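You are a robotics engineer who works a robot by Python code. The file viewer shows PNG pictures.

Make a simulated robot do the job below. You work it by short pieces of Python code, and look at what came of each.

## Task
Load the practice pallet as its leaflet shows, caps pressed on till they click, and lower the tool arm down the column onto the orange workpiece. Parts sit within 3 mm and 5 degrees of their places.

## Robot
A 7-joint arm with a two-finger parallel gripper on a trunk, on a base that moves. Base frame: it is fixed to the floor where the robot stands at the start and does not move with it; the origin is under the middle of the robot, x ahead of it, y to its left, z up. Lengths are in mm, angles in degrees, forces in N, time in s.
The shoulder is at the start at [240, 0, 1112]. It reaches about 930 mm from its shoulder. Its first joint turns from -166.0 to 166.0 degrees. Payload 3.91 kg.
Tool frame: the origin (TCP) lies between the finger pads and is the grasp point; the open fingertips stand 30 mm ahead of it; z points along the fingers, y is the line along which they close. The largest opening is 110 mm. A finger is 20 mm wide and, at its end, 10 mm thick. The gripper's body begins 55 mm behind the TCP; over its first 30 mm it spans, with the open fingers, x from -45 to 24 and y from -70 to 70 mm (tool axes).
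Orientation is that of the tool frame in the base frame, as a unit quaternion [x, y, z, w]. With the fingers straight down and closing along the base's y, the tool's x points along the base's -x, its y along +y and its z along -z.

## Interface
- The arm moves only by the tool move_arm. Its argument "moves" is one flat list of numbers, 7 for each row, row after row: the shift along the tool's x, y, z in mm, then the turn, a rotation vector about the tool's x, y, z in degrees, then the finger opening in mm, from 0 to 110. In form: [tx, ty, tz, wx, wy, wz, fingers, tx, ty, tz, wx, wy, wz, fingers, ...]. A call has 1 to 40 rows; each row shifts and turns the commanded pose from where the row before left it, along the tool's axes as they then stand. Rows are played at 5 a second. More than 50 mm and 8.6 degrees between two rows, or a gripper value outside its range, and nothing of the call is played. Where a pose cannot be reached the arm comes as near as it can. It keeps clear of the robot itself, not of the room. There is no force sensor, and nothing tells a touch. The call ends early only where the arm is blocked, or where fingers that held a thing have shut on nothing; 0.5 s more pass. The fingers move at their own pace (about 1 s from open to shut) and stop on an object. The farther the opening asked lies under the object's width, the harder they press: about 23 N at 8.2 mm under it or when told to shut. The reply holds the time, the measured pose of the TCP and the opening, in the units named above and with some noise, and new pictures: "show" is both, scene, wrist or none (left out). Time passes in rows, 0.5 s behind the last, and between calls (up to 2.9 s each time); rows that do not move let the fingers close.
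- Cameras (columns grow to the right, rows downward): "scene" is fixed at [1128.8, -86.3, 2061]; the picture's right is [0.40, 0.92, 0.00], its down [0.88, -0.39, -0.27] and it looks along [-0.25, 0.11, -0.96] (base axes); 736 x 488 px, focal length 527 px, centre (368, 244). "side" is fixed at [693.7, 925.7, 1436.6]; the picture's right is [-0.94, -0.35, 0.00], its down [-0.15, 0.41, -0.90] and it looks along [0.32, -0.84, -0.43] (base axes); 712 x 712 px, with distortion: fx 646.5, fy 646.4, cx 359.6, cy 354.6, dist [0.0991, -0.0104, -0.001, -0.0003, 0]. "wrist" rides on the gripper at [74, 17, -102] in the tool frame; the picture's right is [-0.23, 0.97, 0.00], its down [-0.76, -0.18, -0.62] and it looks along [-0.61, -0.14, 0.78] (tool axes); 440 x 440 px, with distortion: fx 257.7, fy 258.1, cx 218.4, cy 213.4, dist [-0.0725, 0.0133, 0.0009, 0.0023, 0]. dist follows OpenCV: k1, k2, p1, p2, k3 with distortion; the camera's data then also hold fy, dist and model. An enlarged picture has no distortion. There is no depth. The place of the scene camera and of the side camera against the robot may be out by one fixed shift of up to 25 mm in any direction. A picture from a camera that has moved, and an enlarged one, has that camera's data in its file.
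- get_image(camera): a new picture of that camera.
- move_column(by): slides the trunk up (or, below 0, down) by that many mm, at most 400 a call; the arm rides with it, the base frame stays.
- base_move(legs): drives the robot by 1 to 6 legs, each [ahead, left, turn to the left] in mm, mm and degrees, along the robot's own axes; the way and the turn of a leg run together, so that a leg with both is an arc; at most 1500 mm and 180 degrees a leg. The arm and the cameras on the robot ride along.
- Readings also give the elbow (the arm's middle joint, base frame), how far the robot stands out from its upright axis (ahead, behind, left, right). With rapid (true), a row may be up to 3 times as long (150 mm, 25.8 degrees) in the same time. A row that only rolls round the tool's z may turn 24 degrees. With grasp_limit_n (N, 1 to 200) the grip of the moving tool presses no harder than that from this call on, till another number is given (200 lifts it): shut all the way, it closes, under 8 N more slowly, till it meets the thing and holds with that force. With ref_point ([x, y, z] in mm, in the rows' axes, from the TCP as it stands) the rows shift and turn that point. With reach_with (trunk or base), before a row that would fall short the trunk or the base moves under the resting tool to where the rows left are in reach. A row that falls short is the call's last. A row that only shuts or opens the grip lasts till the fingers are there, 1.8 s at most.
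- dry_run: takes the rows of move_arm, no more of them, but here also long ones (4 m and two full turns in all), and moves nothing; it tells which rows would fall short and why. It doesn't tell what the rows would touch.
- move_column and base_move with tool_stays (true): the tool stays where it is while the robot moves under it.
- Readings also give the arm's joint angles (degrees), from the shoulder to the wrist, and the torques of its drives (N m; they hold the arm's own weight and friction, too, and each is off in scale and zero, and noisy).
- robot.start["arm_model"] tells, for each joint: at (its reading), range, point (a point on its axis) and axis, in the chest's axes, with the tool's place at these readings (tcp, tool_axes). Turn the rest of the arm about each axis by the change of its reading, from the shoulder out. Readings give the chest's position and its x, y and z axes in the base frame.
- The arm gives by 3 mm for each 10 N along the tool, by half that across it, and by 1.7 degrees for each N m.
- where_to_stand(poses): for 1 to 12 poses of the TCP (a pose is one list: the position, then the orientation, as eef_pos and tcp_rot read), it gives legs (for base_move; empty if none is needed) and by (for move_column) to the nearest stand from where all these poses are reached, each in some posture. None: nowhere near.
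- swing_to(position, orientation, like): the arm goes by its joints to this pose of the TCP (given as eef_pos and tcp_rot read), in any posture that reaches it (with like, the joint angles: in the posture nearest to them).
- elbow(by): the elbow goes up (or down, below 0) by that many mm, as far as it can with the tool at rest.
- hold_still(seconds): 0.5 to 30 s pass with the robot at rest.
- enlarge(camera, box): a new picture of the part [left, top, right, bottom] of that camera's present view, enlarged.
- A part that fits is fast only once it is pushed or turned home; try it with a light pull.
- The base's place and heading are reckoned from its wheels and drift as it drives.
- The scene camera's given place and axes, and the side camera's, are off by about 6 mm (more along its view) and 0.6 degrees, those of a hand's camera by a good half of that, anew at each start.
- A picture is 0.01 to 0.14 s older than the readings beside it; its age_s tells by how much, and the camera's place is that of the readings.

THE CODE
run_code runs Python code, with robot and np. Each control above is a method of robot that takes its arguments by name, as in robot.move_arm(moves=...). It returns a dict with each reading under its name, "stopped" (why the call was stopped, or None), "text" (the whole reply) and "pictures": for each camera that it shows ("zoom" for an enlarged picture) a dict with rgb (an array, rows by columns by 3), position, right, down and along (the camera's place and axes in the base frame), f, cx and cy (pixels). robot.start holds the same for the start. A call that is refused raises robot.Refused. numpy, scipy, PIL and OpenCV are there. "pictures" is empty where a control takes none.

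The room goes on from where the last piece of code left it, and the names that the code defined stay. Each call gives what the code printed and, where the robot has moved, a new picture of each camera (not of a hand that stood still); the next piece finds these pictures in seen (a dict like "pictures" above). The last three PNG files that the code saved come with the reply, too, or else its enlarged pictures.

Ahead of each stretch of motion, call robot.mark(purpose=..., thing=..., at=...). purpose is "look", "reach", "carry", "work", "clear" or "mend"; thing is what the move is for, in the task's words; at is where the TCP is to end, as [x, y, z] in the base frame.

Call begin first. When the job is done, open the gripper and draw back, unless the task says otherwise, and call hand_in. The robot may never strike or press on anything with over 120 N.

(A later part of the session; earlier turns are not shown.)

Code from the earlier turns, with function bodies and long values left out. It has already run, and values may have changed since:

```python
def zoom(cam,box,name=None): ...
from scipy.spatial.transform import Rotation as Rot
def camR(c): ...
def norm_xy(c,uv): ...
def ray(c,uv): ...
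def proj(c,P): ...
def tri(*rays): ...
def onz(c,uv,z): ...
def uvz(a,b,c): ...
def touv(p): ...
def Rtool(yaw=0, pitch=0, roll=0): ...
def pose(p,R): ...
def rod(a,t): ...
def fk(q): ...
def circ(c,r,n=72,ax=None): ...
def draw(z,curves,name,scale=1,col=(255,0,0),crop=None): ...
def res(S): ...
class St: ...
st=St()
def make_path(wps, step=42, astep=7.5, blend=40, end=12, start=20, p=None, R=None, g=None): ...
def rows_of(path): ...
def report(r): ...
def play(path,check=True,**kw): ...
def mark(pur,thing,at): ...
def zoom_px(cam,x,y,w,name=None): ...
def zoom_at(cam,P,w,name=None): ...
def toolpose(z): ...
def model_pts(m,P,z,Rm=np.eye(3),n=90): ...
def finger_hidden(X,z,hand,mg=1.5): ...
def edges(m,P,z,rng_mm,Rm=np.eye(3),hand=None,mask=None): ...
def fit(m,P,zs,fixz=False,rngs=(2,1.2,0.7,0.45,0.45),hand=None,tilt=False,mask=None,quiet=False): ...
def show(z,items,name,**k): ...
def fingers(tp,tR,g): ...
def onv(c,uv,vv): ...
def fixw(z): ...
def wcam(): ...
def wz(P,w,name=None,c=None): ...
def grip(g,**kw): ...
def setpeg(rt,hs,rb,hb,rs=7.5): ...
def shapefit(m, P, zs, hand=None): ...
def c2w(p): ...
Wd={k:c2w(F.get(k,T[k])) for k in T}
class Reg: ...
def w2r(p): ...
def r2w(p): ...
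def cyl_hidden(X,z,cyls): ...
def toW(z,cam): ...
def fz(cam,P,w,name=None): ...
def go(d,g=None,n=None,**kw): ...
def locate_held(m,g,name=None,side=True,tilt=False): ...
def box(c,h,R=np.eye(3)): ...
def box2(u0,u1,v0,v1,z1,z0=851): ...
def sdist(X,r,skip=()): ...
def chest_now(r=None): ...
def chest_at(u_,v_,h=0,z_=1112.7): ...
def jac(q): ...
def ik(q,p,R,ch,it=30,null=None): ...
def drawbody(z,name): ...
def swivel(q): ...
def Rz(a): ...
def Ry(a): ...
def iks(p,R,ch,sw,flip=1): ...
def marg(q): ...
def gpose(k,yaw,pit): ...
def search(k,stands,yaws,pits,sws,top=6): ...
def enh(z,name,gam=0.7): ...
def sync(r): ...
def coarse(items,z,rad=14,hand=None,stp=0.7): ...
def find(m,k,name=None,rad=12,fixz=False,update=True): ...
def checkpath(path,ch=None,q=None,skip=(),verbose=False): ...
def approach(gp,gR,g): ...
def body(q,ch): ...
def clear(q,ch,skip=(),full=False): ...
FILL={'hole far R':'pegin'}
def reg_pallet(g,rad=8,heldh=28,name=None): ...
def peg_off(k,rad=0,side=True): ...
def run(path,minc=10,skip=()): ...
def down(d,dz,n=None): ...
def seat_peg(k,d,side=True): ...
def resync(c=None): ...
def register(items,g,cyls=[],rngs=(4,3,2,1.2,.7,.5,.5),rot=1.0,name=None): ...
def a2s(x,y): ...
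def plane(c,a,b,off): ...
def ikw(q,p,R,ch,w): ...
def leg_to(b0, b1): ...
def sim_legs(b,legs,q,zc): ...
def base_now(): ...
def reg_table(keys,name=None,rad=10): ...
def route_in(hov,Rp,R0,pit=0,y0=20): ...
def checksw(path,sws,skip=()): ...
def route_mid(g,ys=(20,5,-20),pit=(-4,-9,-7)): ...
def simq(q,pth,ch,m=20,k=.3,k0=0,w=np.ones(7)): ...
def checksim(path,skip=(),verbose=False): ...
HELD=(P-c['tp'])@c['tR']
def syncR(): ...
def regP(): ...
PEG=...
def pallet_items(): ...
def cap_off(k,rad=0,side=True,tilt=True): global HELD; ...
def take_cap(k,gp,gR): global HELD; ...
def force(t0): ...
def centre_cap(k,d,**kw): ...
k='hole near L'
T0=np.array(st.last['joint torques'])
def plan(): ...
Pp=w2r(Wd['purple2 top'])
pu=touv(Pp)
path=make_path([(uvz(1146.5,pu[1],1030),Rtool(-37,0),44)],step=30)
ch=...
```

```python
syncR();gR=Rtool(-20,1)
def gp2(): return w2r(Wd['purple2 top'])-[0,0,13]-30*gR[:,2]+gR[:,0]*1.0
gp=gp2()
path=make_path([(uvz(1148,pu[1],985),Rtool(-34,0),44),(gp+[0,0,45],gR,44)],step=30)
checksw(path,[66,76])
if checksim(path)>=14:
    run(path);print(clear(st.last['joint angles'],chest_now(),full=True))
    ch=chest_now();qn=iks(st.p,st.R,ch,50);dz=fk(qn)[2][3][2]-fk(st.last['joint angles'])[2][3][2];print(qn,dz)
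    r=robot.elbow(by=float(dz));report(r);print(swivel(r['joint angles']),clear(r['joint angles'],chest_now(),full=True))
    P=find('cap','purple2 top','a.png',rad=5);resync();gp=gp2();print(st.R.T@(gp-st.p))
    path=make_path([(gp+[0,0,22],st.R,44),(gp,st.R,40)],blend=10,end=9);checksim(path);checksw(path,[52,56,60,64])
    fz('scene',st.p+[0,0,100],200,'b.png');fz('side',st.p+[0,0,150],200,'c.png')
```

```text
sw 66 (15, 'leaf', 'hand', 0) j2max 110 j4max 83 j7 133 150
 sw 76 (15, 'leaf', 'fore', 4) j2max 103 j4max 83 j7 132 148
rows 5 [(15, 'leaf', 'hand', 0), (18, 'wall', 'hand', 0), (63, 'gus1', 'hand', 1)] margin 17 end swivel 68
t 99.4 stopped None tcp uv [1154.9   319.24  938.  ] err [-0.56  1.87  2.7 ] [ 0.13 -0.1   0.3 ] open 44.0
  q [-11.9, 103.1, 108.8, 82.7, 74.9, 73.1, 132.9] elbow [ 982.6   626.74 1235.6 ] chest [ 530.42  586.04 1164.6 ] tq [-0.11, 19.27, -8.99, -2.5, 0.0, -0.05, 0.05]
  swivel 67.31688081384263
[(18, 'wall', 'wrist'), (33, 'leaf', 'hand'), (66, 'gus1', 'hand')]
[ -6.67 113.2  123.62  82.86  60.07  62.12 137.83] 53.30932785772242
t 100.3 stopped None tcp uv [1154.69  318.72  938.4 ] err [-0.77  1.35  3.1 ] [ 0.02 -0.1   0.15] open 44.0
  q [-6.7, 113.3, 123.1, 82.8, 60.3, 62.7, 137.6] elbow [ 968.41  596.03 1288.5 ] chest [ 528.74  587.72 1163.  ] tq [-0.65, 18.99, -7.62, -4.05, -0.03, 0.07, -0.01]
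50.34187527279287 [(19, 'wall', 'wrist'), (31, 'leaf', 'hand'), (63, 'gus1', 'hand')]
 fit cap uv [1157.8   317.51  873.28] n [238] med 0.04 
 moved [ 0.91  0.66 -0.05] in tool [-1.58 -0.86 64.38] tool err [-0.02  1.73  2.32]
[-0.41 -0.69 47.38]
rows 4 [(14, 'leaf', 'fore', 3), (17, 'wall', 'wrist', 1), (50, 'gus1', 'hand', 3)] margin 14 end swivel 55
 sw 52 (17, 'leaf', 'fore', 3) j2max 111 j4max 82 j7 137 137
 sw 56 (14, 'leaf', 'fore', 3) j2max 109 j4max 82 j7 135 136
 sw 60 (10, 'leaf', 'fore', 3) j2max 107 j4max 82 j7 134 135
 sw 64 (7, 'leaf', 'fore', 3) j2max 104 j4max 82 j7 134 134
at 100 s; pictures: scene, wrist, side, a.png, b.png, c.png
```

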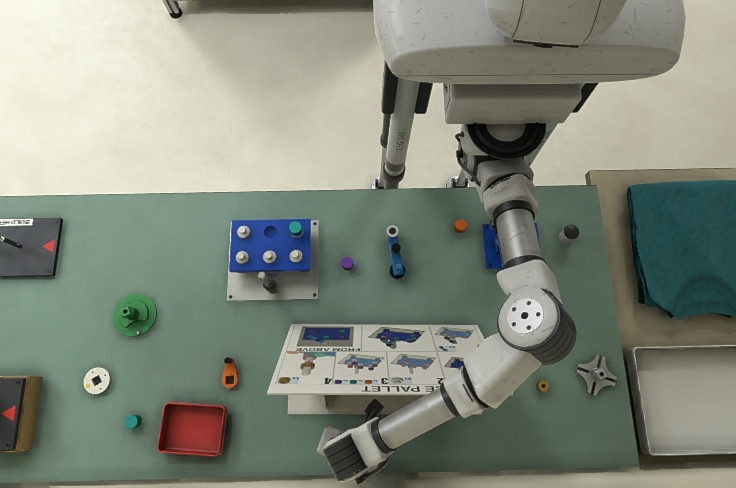

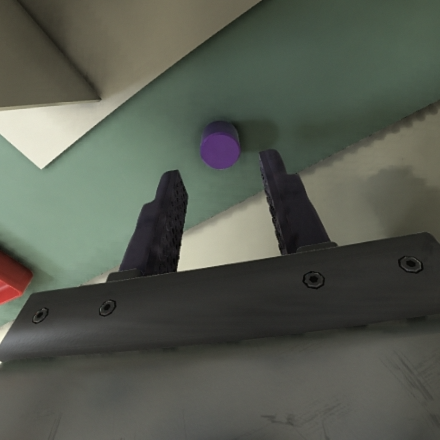

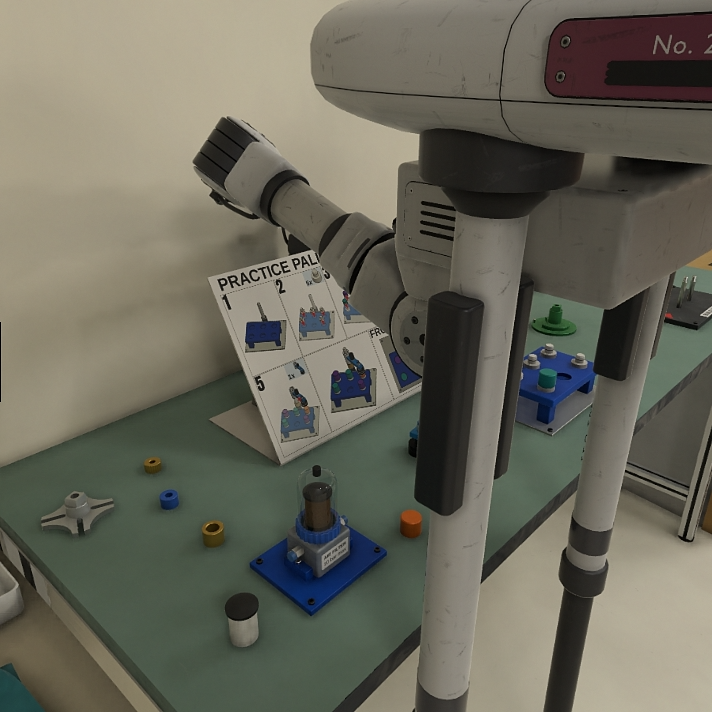

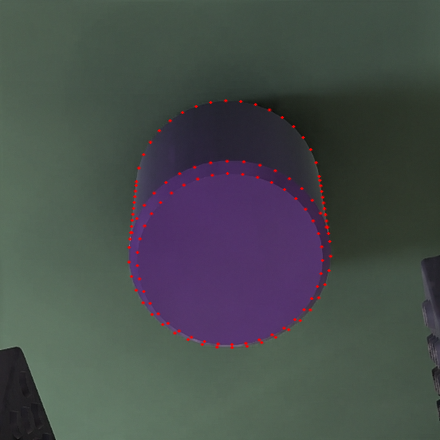

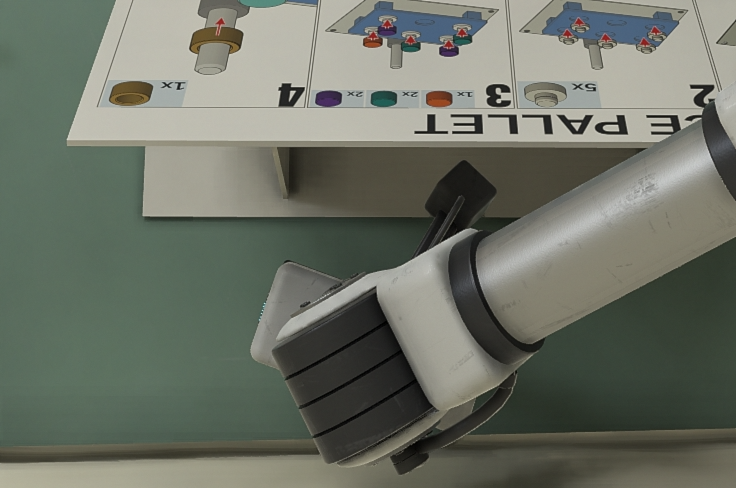

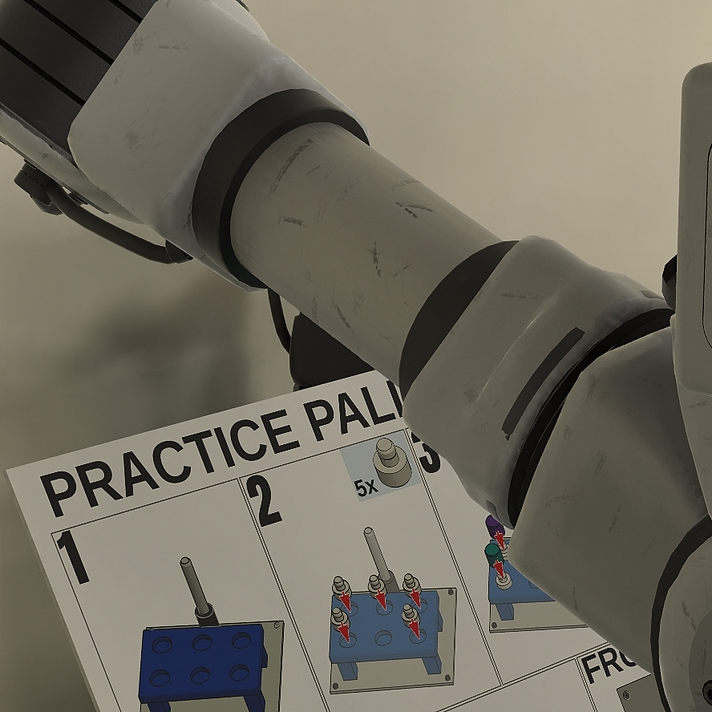

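```python
take_cap('purple2 top',gp,st.R)
print(swivel(st.last['joint angles']),clear(st.last['joint angles'],chest_now(),full=True))
Rg=st.R.copy();off=w2r(Wd['purple2 top'])-Pp
def Ry_(y): return Rz(y+20)@Rg
Rp=Ry_(-40);hov=w2r(PEG['hole near R'])+[0,0,24+11]-Rp@HELD
p1=make_path([(st.p+uvz(-2,0,50),Rtool(-26,1),0,20),(uvz(1148,pu[1],985),Rtool(-37,0),0,20),(uvz(1145,pu[1],1060),Rtool(-37,0),0,20),(uvz(1138,pu[1],1215),Rtool(-37,0),0,50),
  (uvz(990,270,1210),Rtool(-37,0),0,70),(hov+uvz(8,6,75),Rp,0,55),(hov,Rp,0)],step=36)
checksim(p1,verbose=True);print(robot.dry_run(moves=rows_of(p1))['text'])
fz('scene',st.p+[0,0,100],200,'b.png');
```

```text
t 101.7 stopped None tcp uv [1155.93  318.58  889.1 ] err [-0.44  0.56 -1.16] [ 0.26 -0.44  0.15] open 41.2
  q [-7.9, 104.9, 119.8, 81.6, 70.0, 63.3, 134.3] elbow [ 980.6  603.7 1243.7] chest [ 529.3   588.72 1166.  ] tq [0.08, 20.37, -7.33, -3.09, 0.03, -0.03, 0.09]
t 102.5 stopped None tcp uv [1156.03  318.62  889.  ] err [-0.34  0.59 -1.26] [ 0.26 -0.44  0.15] open 27.2
  q [-7.9, 104.9, 119.8, 81.6, 70.0, 63.3, 134.3] elbow [ 980.6  603.7 1243.7] chest [ 529.34  588.62 1166.  ] tq [-0.04, 19.78, -7.33, -3.38, 0.0, 0.0, -0.01]
 fit cap uv [1158.09  319.02  873.99] n [161] med 0.07 
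 held [-1.02  0.14 15.32] tool err [ 0.37  1.22 -0.97]
57.629201270172636 [(13, 'leaf', 'fore'), (20, 'wall', 'wrist'), (49, 'gus1', 'hand')]
0 [1156.  319.  905.] [ -8. 106. 119.  82.  69.  65. 137.] 58 [(19, 'wall', 'wrist'), (20, 'leaf', 'wrist')]
1 [1154.  319.  933.] [ -9. 108. 117.  83.  68.  67. 140.] 58 [(20, 'wall', 'wrist'), (33, 'leaf', 'wrist')]
2 [1151.  318.  964.] [-10. 110. 114.  83.  66.  70. 147.] 59 [(19, 'wall', 'hand'), (25, 'leaf', 'hand')]
3 [1148.  317.  996.] [-11. 111. 110.  83.  66.  74. 152.] 61 [(13, 'leaf', 'hand'), (18, 'wall', 'hand')]
4 [1146.  317. 1032.] [-12. 112. 106.  82.  66.  79. 152.] 64 [(20, 'wall', 'hand'), (25, 'leaf', 'hand')]
5 [1145.  317. 1067.] [-13. 112. 100.  81.  66.  84. 152.] 68 [(21, 'wall', 'hand'), (27, 'leaf', 'hand')]
6 [1143.  317. 1102.] [-14. 112.  95.  80.  67.  89. 152.] 72 [(23, 'wall', 'hand'), (49, 'leaf', 'hand')]
7 [1142.  317. 1137.] [-13. 112.  90.  77.  68.  94. 152.] 76 [(24, 'wall', 'hand'), (54, 'leaf', 'finger')]
8 [1140.  317. 1172.] [-12. 112.  86.  75.  70. 100. 152.] 79 [(26, 'wall', 'hand'), (62, 'leaf', 'finger')]
9 [1126.  313. 1203.] [-12. 113.  81.  74.  70. 104. 150.] 83 [(40, 'wall', 'hand'), (68, 'leaf', 'finger')]
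10 [1094.  303. 1213.] [-12. 114.  79.  79.  68. 104. 145.] 82 [(55, 'leaf', 'finger'), (71, 'wall', 'hand')]
11 [1061.  292. 1212.] [-13. 114.  77.  85.  67. 104. 139.] 82 [(42, 'leaf', 'finger'), (105, 'wall', 'hand')]
12 [1028.  281. 1210.] [-12. 113.  75.  89.  66. 104. 133.] 83 [(44, 'leaf', 'finger'), (104, 'gus1', 'finger')]
13 [ 996.  268. 1204.] [-11. 113.  74.  94.  66. 103. 128.] 83 [(59, 'leaf', 'finger'), (100, 'gus1', 'finger')]
14 [ 966.  253. 1194.] [ -9. 112.  74.  97.  66. 102. 123.] 83 [(77, 'leaf', 'finger'), (100, 'gus1', 'finger')]
15 [ 938.  236. 1181.] [ -6. 111.  74. 100.  66. 101. 118.] 83 [(93, 'leaf', 'finger'), (102, 'gus1', 'finger')]
16 [ 911.  218. 1166.] [ -3. 110.  75. 102.  68. 100. 113.] 83 [(108, 'leaf', 'finger'), (112, 'gus1', 'finger')]
17 [ 884.  201. 1151.] [  1. 109.  76. 104.  69.  99. 109.] 83 [(123, 'column', 'finger'), (123, 'gus1', 'finger')]
18 [ 858.  184. 1136.] [  5. 108.  77. 105.  70.  97. 105.] 83 [(95, 'column', 'finger'), (118, 'leaf', 'elbow')]
19 [ 831.  166. 1121.] [  9. 108.  79. 105.  71.  95. 102.] 82 [(72, 'column', 'finger'), (117, 'leaf', 'elbow')]
20 [ 804.  149. 1106.] [ 13. 107.  81. 105.  72.  94.  98.] 81 [(56, 'column', 'finger'), (118, 'leaf', 'elbow')]
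21 [ 778.  132. 1091.] [ 17. 107.  83. 105.  73.  92.  95.] 80 [(49, 'column', 'finger'), (117, 'leaf', 'elbow')]
22 [ 751.  114. 1076.] [ 22. 106.  86. 104.  74.  91.  93.] 80 [(59, 'column', 'finger'), (118, 'leaf', 'elbow')]
23 [ 726.   98. 1057.] [ 26. 105.  88. 102.  76.  89.  90.] 79 [(66, 'column', 'finger'), (117, 'leaf', 'elbow')]
24 [ 710.   87. 1030.] [ 30. 103.  91. 102.  78.  87.  89.] 79 [(75, 'column', 'finger'), (111, 'leaf', 'elbow')]
25 [ 703.   82. 1005.] [ 31. 101.  93. 101.  81.  85.  88.] 79 [(80, 'column', 'hand'), (105, 'leaf', 'elbow')]
26 [701.  81. 987.] [ 32. 100.  95. 101.  82.  84.  87.] 79 [(68, 'column', 'hand'), (100, 'leaf', 'elbow')]
27 [699.  80. 977.] [ 32.  99.  96. 101.  83.  83.  87.] 79 [(63, 'column', 'hand'), (93, 'pallet', 'hand')]
rows 28 [(13, 'leaf', 'hand', 3), (18, 'wall', 'hand', 3), (49, 'column', 'finger', 21)] margin 10 end swivel 79
every row is in reach
at 103 s; pictures: scene, wrist, side, b.png
```

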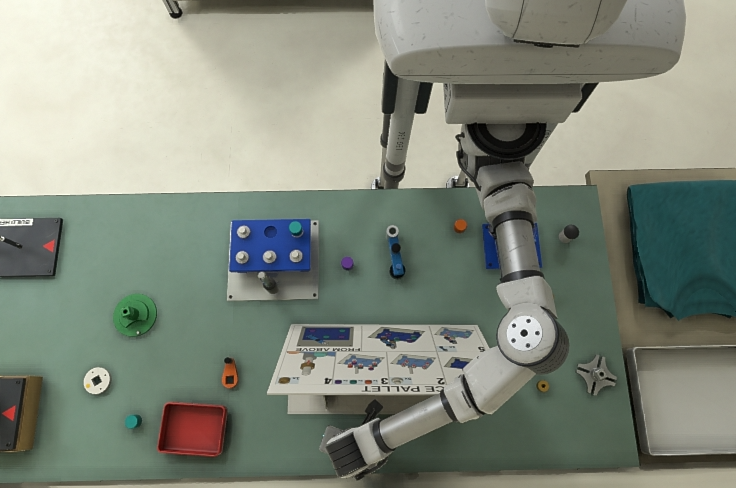

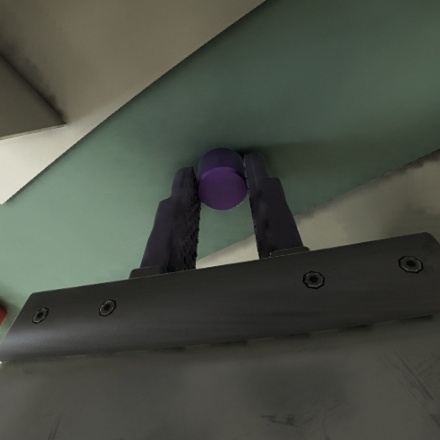

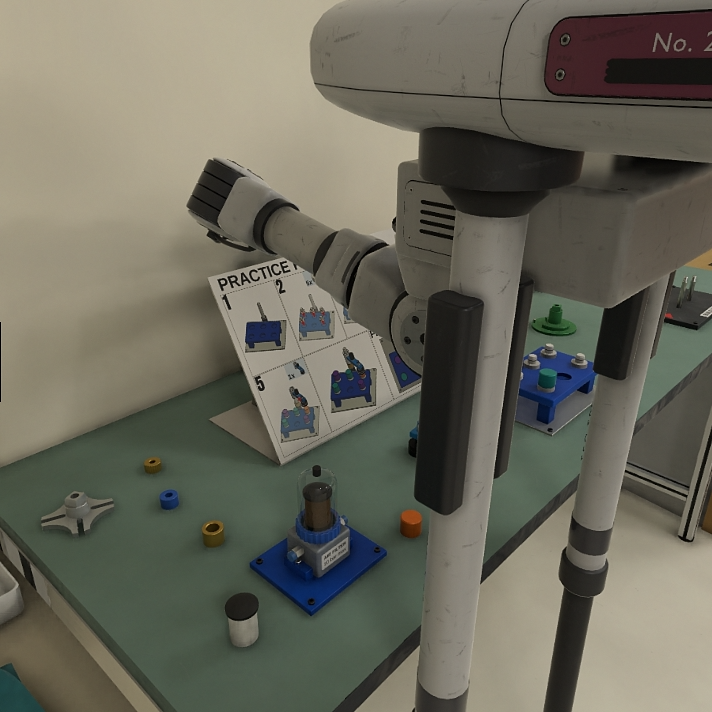

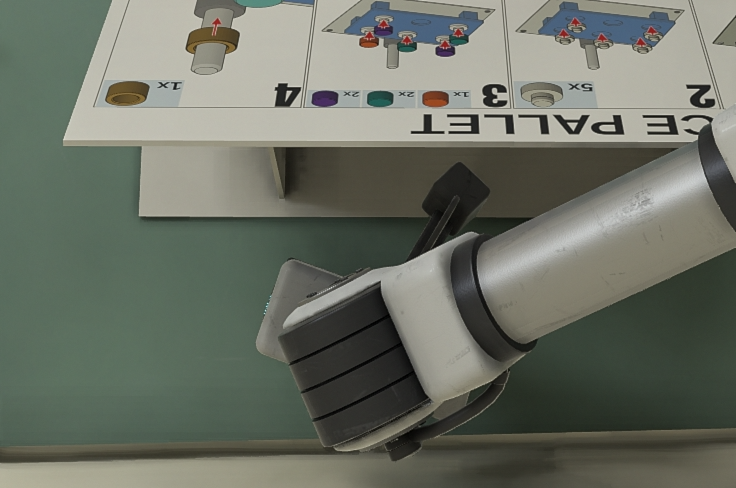

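```python
p1=make_path([(st.p+uvz(-2,0,50),Rtool(-26,1),0,20),(uvz(1149.5,pu[1],985),Rtool(-37,0),0,20),(uvz(1146,pu[1],1060),Rtool(-37,0),0,20),(uvz(1138,pu[1],1208),Rtool(-37,0),0,50),
  (uvz(990,270,1203),Rtool(-37,0),0,70),(hov+uvz(8,6,75),Rp,0,55),(hov,Rp,0)],step=36)
assert checksim(p1)>=14
k='hole near R';mark('carry','purple cap',hov-[0,0,22]);run(p1);regP()
d=cap_off(k,7)
```

```text
rows 28 [(15, 'leaf', 'hand', 3), (17, 'wall', 'hand', 3), (48, 'column', 'finger', 21)] margin 11 end swivel 79
t 108.6 stopped None tcp uv [700.66  78.7  980.3 ] err [ 1.24 -1.14  3.6 ] [-0.19  0.41  0.22] open 27.1
  q [31.6, 100.2, 95.3, 101.2, 82.0, 82.9, 87.5] elbow [ 912.47  368.99 1223.7 ] chest [ 529.3   588.72 1165.6 ] tq [-0.11, 17.29, -9.52, -1.49, -0.09, 0.06, 0.0]
  swivel 78.772296038926
 coarse [-1.18  1.02  0.  ]
 reg t [-18.92   1.88  -3.21] rot [-0.02 -0.19  0.36] n [40, 174, 95, 74, 90] med 0.01
 fit cap uv [702.26  78.48 963.25] n [169, 130] med 0.08 ('tilt', array([-0.49,  0.4 ,  0.  ]))
 held [-1.24  0.04 15.69] tool err [ 1.64 -0.46  2.22]
d [ -2.58   1.95 -37.98]
at 109 s; pictures: scene, wrist, side, a.png, b.png, c.png
```

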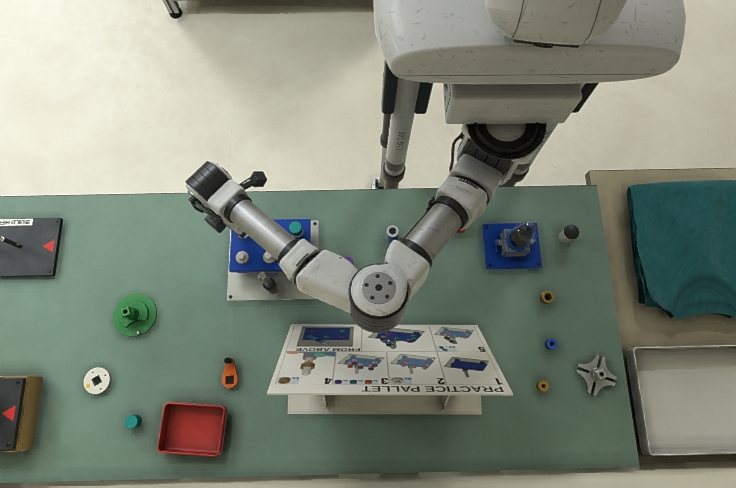

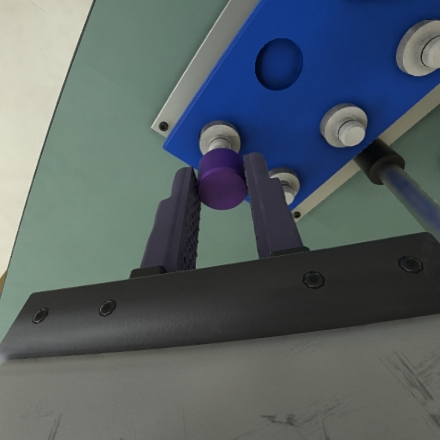

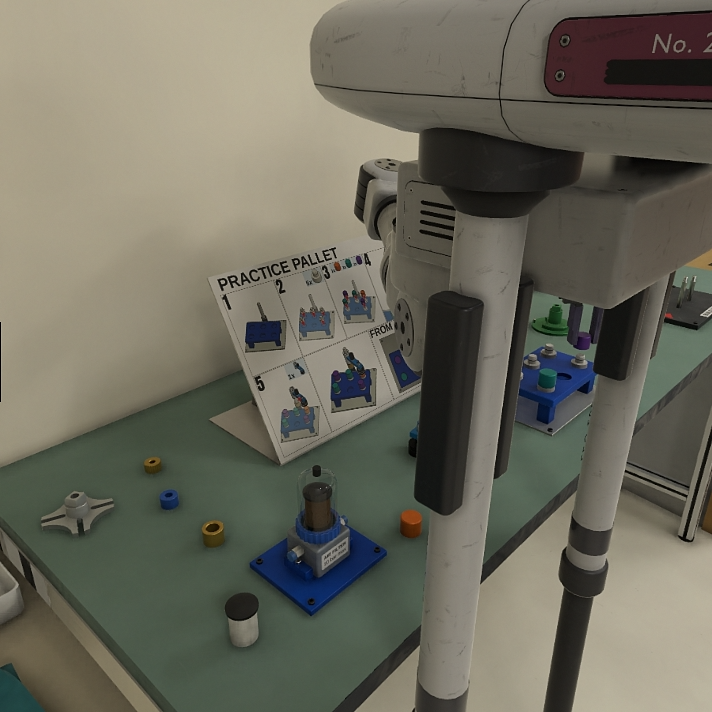

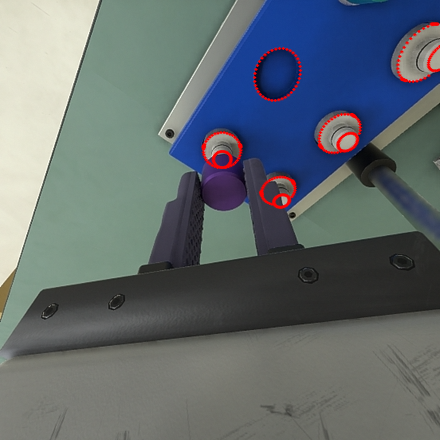

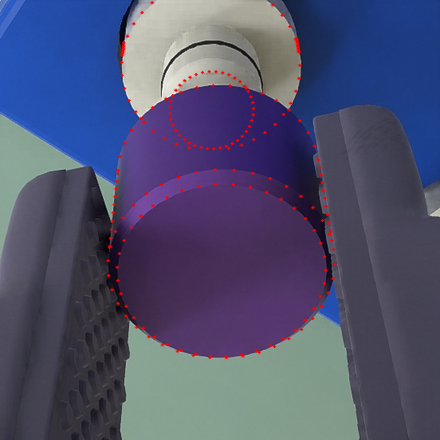

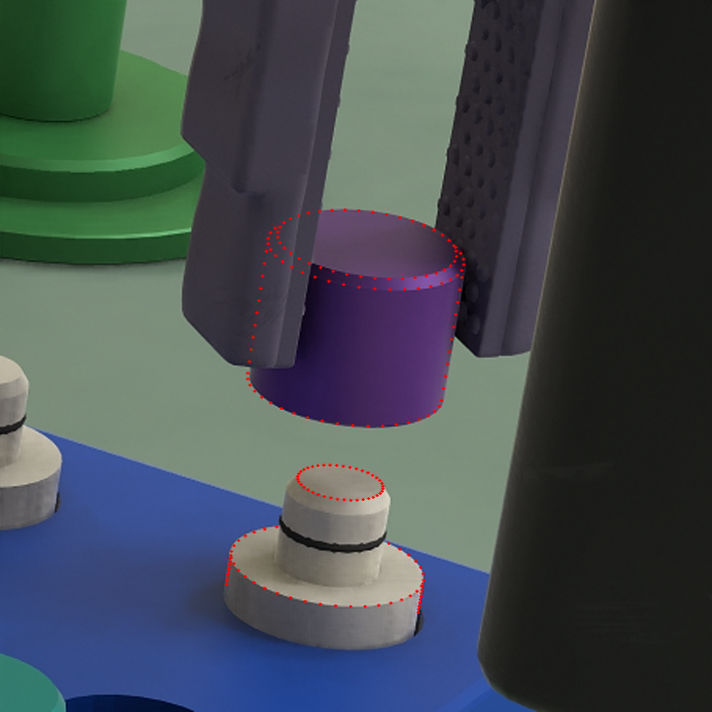

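```python
def press_cap(k,d,thing,over=9,**kw):
    global T0
    d=centre_cap(k,d,**kw);T0=np.array(st.last['joint torques'])
    mark('work',thing,st.p+d+[0,0,10])
    dxy=d*[1,1,0];a=-d[2]-10;cen=(Wd[k]-PEG[k])*[1,1,0];p=st.p.copy()
    play([(p+dxy+cen*w-[0,0,z_],st.R,0) for z_,w in[(a*.15,0),(a*.4,0),(a*.7,.5),(a,1),(a+over*.4,1),(a+over*.75,1),(a+over,1)]])
    Fv=force(T0);d=cap_off(k,**kw);assert -d[2]<11,'not down'
    fz('side',w2r(PEG[k])-[0,0,8],45,'b.png')
    go([0,0,over+3.8],n=3);force(T0);d=cap_off(k,**kw);print('cap top from hole',touv(PEG[k]-Wd[k]-d))
    fz('side',w2r(PEG[k])-[0,0,8],45,'c.png');enh(wz(w2r(PEG[k])-[0,0,5],80),'b.png')
    return d
d=press_cap(k,d,'purple cap')
```

```text
t 109.6 stopped None tcp uv [696.58  80.69 969.3 ] err [-1.9  -0.64  2.37] [-0.19  0.41  0.22] open 27.1
  q [31.8, 99.5, 96.3, 101.9, 82.9, 82.1, 86.7] elbow [ 909.23  365.05 1218.3 ] chest [ 529.34  588.62 1165.6 ] tq [0.43, 16.57, -9.53, -1.28, 0.06, -0.03, -0.03]
 reg t [-18.16   1.37  -2.37] rot [-0.18 -0.1   0.36] n [39, 167, 45, 90] med 0.01
 fit cap uv [698.9   80.97 954.06] n [165, 134] med 0.07 ('tilt', array([-0.44,  0.32,  0.  ]))
 held [-0.81  0.19 14.84] tool err [-0.52  0.14  1.96]
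d [  1.57  -0.99 -27.76]
Traceback (most recent call last):
  File "code68", line 12, in <module>
    d=press_cap(k,d,'purple cap')
  File "code68", line 3, in press_cap
    d=centre_cap(k,d,**kw);T0=np.array(st.last['joint torques'])
  File "code57", line 7, in centre_cap
    assert np.hypot(*d[:2])<1.8 and 24<-d[2]<32
           ^^^^^^^^^^^^^^^^^^^^^^^^^^^^^^^^^^^^
AssertionError
at 110 s; pictures: scene, wrist, side, a.png, b.png, c.png
```

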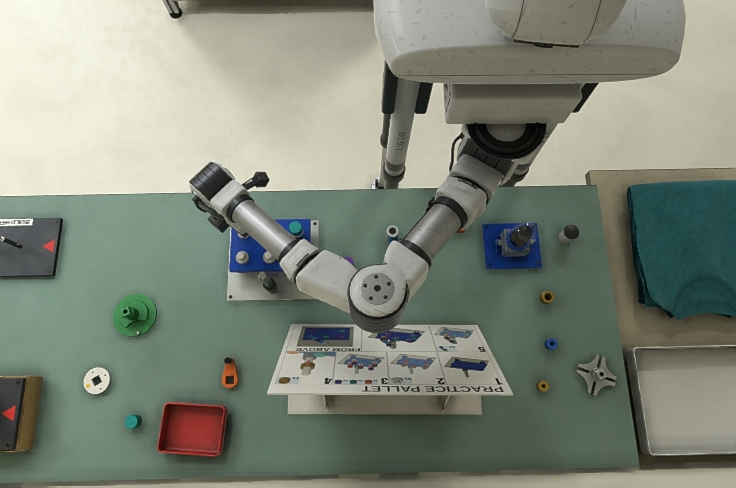

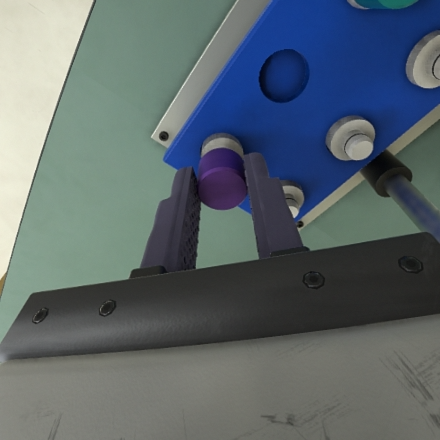

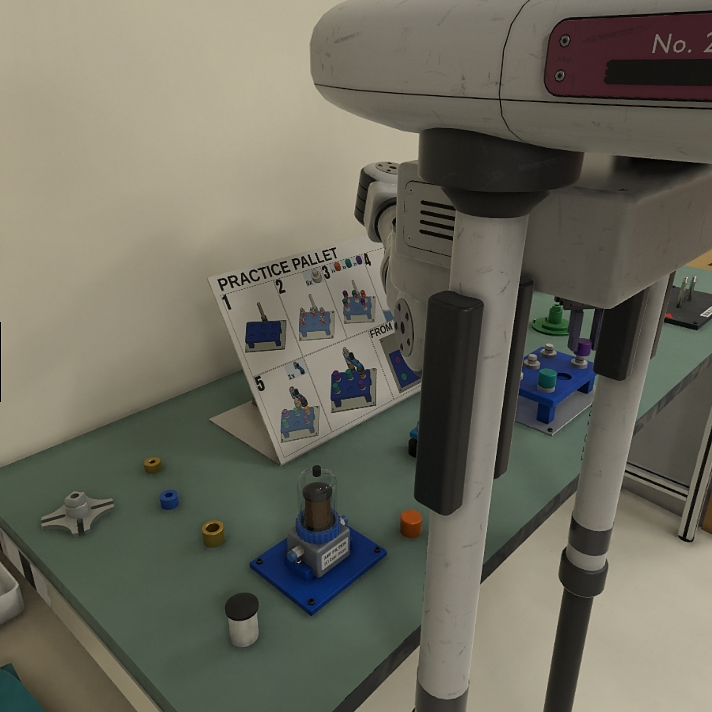

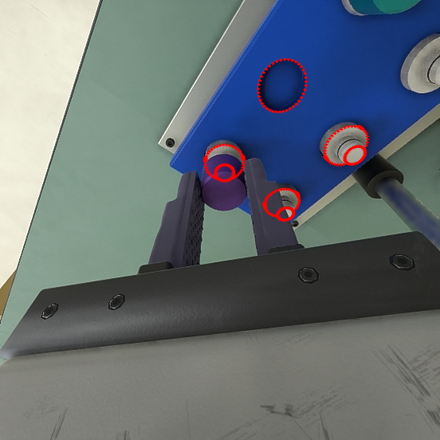

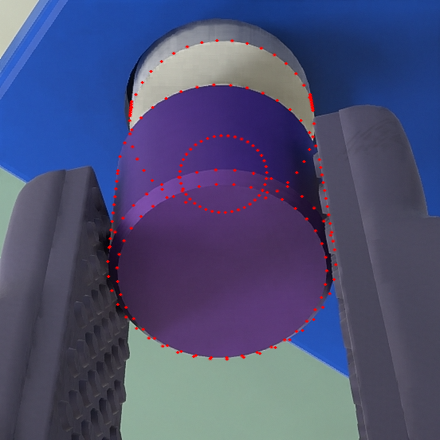

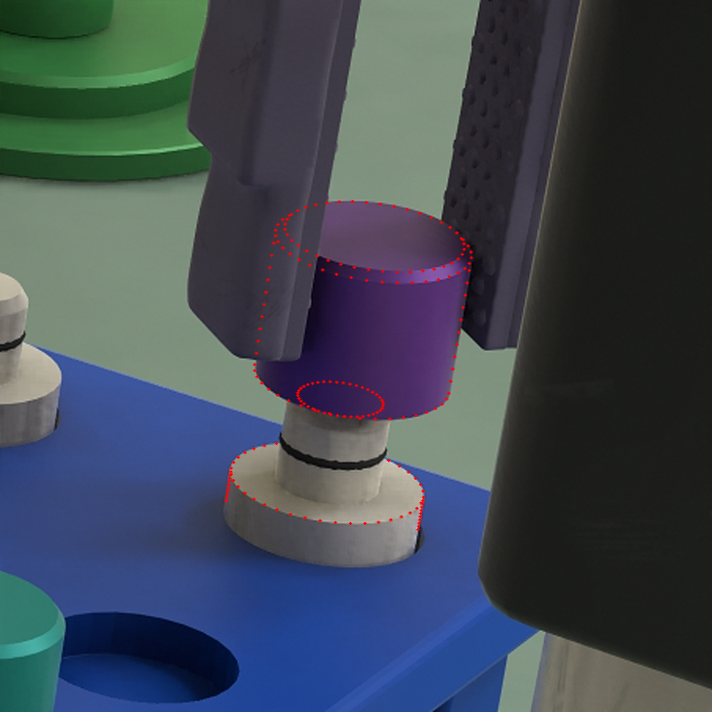

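```python
def centre_cap(k,d,**kw):
    if np.hypot(*d[:2])>2.2 or -d[2]-24>8:
        down(d,-d[2]-24-3.0);d=cap_off(k,**kw)
    assert np.hypot(*d[:2])<2.6 and 24<-d[2]<33
    return d*[.85,.85,1]
d=press_cap(k,d,'purple cap')
```

```text
t 110.7 stopped None tcp uv [695.61  82.24 957.6 ] err [ 0.24 -1.18 -0.31] [-0.34  0.2   0.13] open 27.2
  q [32.1, 98.8, 97.3, 102.3, 84.2, 81.2, 85.9] elbow [ 909.54  367.45 1215.3 ] chest [ 530.17  588.21 1163.4 ] tq [-0.04, 16.14, -9.03, -0.8, -0.15, -0.15, 0.03]
 reg t [-18.21   1.71  -2.91] rot [-0.11 -0.12  0.4 ] n [38, 167, 0, 90] med 0.01
 fit cap uv [695.37  83.52 942.17] n [164, 127] med 0.04 ('tilt', array([ -7.87, -10.34,   0.  ]))
 held [ 0.96 -0.08 14.78] tool err [ 0.55 -0.25 -0.94]
d [  5.08  -3.25 -16.48]
Traceback (most recent call last):
  File "code69", line 6, in <module>
    d=press_cap(k,d,'purple cap')
  File "code68", line 3, in press_cap
    d=centre_cap(k,d,**kw);T0=np.array(st.last['joint torques'])
  File "code69", line 4, in centre_cap
    assert np.hypot(*d[:2])<2.6 and 24<-d[2]<33
           ^^^^^^^^^^^^^^^^^^^^^^^^^^^^^^^^^^^^
AssertionError
at 111 s; pictures: scene, wrist, side, a.png, b.png, c.png
```

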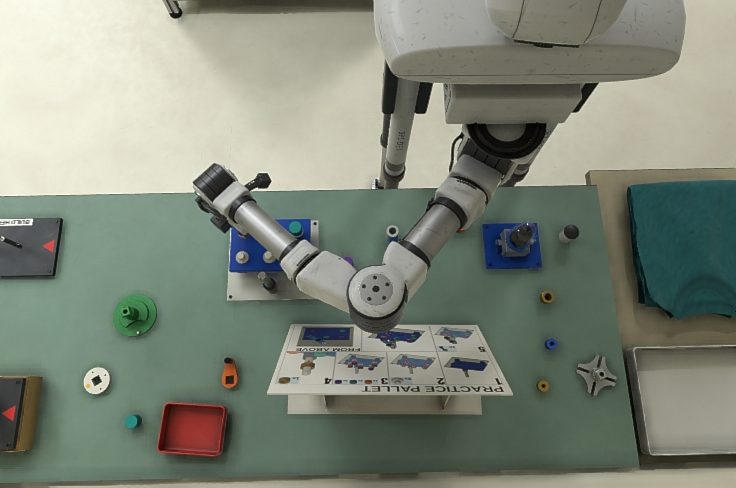

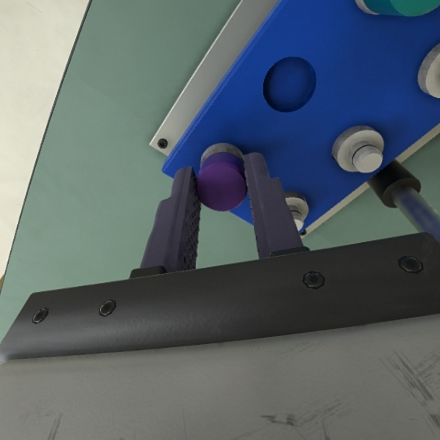

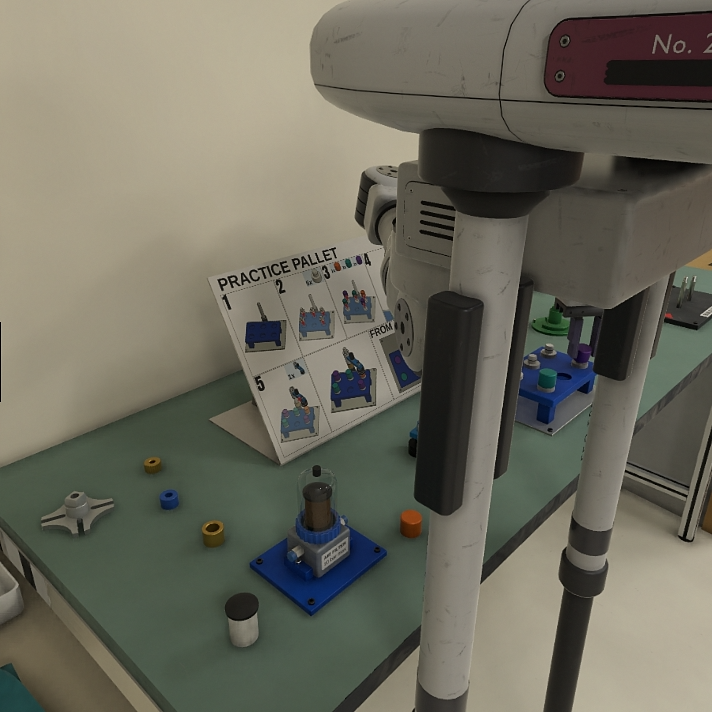

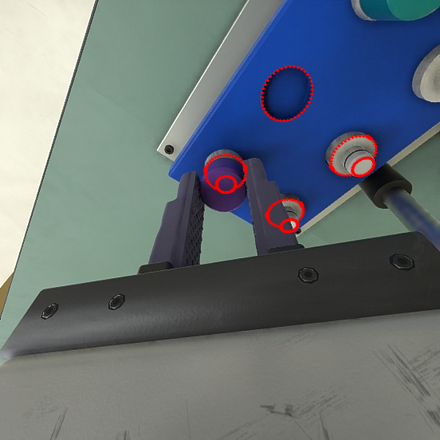

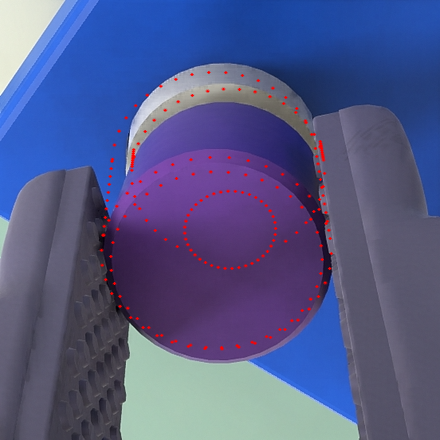

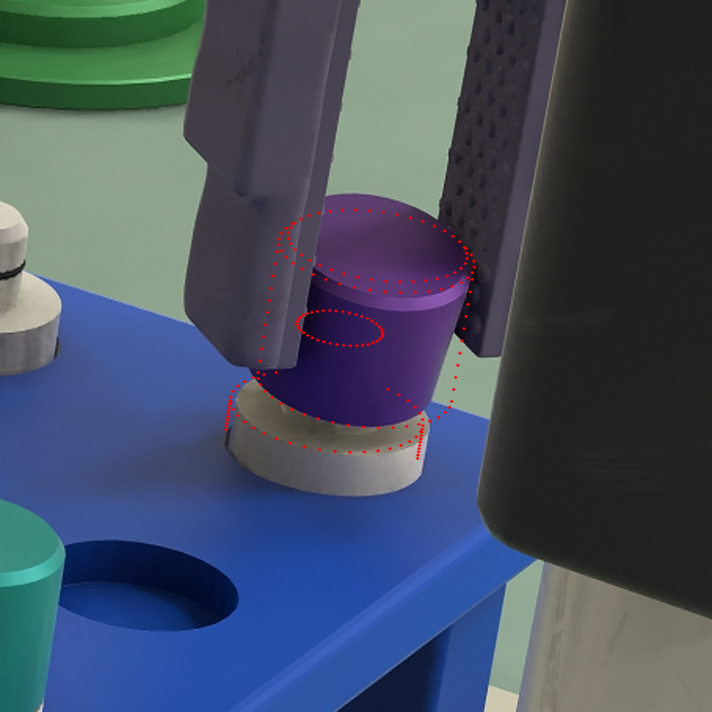

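```python
mv=uvz(3.5,-2.7,-3)
mark('mend','purple cap',st.p+mv)
play([(st.p+mv*[.5,.5,0],st.R,0),(st.p+mv*[1,1,.3],st.R,0),(st.p+mv,st.R,0)])
HELD=np.array([-0.5,0.1,14.8]);d=cap_off(k)
```

```text
t 111.8 stopped None tcp uv [697.44  81.48 956.6 ] err [-1.98  1.02  2.63] [-0.15  0.63 -0.03] open 27.1
  q [31.9, 98.5, 97.4, 101.8, 84.0, 81.1, 86.8] elbow [ 911.54  369.91 1212.1 ] chest [ 529.8   588.82 1164.5 ] tq [-1.42, 15.69, -7.43, -2.62, 0.84, 0.13, 0.01]
 reg t [-17.74   1.43  -2.62] rot [-0.17 -0.19  0.33] n [40, 169, 0, 90] med 0.01
 fit cap uv [697.55  81.98 941.43] n [163, 128] med 0.04 ('tilt', array([ -7.72, -10.12,   0.  ]))
 held [ 1.13 -0.06 14.49] tool err [-1.13  0.99  1.96]
d [  3.28  -1.94 -15.41]
at 112 s; pictures: scene, wrist, side, a.png, b.png, c.png
```

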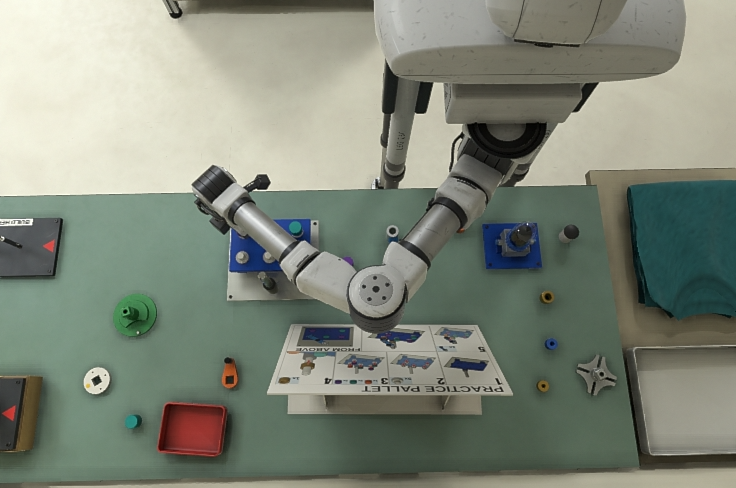

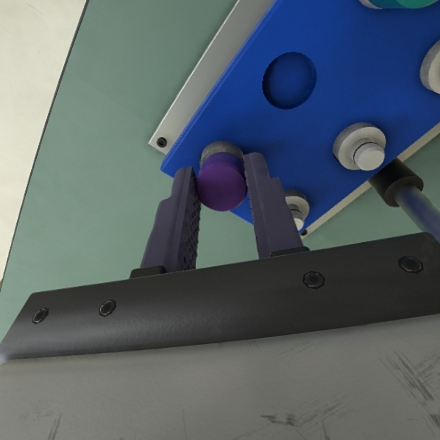

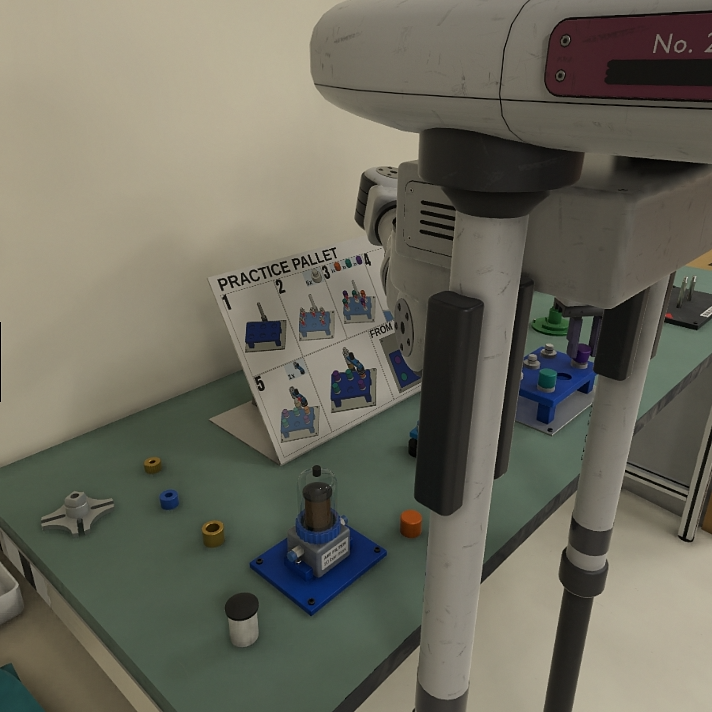

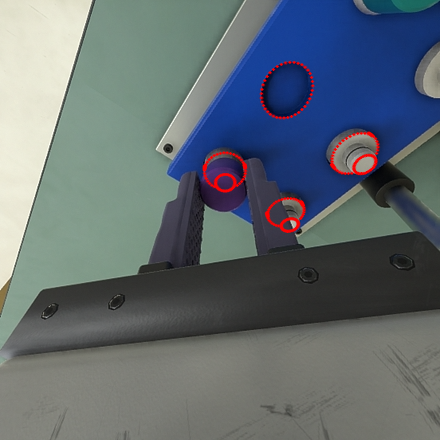

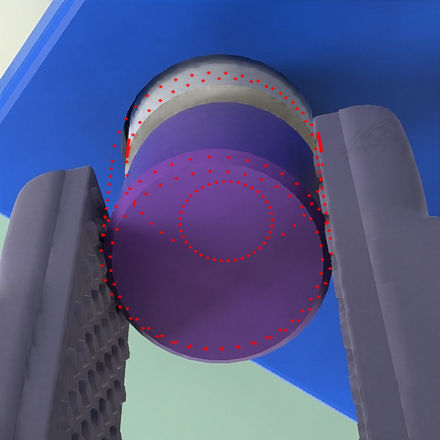

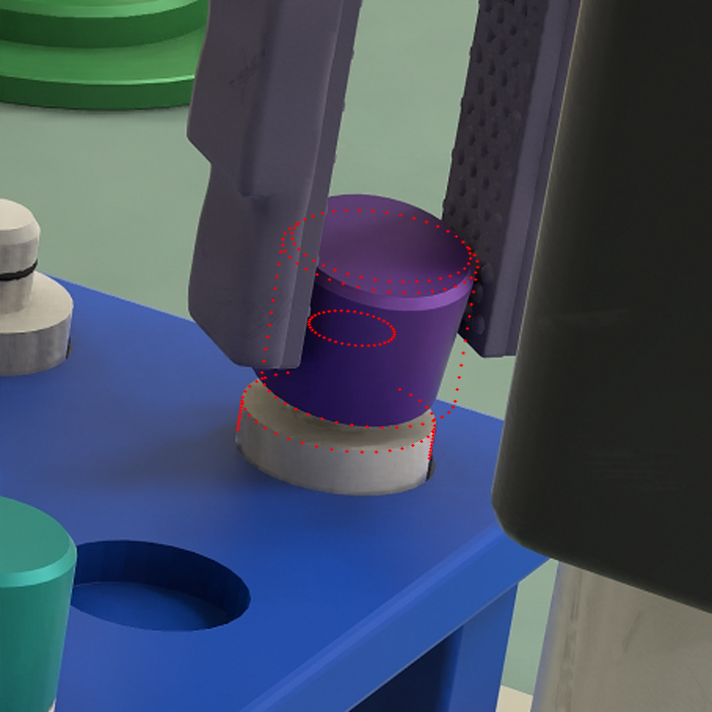

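```python
w=np.radians(uvz(-7.72,-10.12,0));Ptop=w2r(PEG[k])-d;Q=Ptop+Rot.from_rotvec(w).apply([0,0,-20]);sh=uvz(-2.1,1.6,2.8)
path=[]
for a,b in[(0.15,0.7),(0.45,1),(0.75,1),(1,1)]:
    Ra=Rot.from_rotvec(-w*a).as_matrix();path.append((Q+sh*b+Ra@(st.p-Q),Ra@st.R,0))
checksim(path);mark('mend','purple cap',path[-1][0]);play(path)
d=cap_off(k)
```

```text
rows 4 [(46, 'column', 'hand', 3), (70, 'pallet', 'hand', 3), (78, 'leaf', 'elbow', 3)] margin 26 end swivel 83
t 112.9 stopped None tcp uv [702.63  78.12 957.8 ] err [ 0.41 -0.34 -0.86] [-0.23  0.26  0.1 ] open 27.1
  q [32.1, 94.4, 95.0, 93.4, 74.3, 85.3, 95.4] elbow [ 914.89  367.08 1189.3 ] chest [ 530.15  587.99 1164.2 ] tq [-0.44, 17.9, -9.26, -1.09, -0.22, 0.02, 0.0]
 reg t [-17.9    1.62  -3.09] rot [-0.19 -0.15  0.18] n [37, 172, 0, 90] med 0.01
 fit cap uv [699.95  80.85 942.14] n [167, 137] med 0.06 ('tilt', array([-0.09, -0.31,  0.  ]))
 held [ 1.1  -0.01 14.5 ] tool err [ 0.86 -0.08 -2.54]
d [  0.57  -0.53 -16.57]
at 113 s; pictures: scene, wrist, side, a.png, b.png, c.png
```

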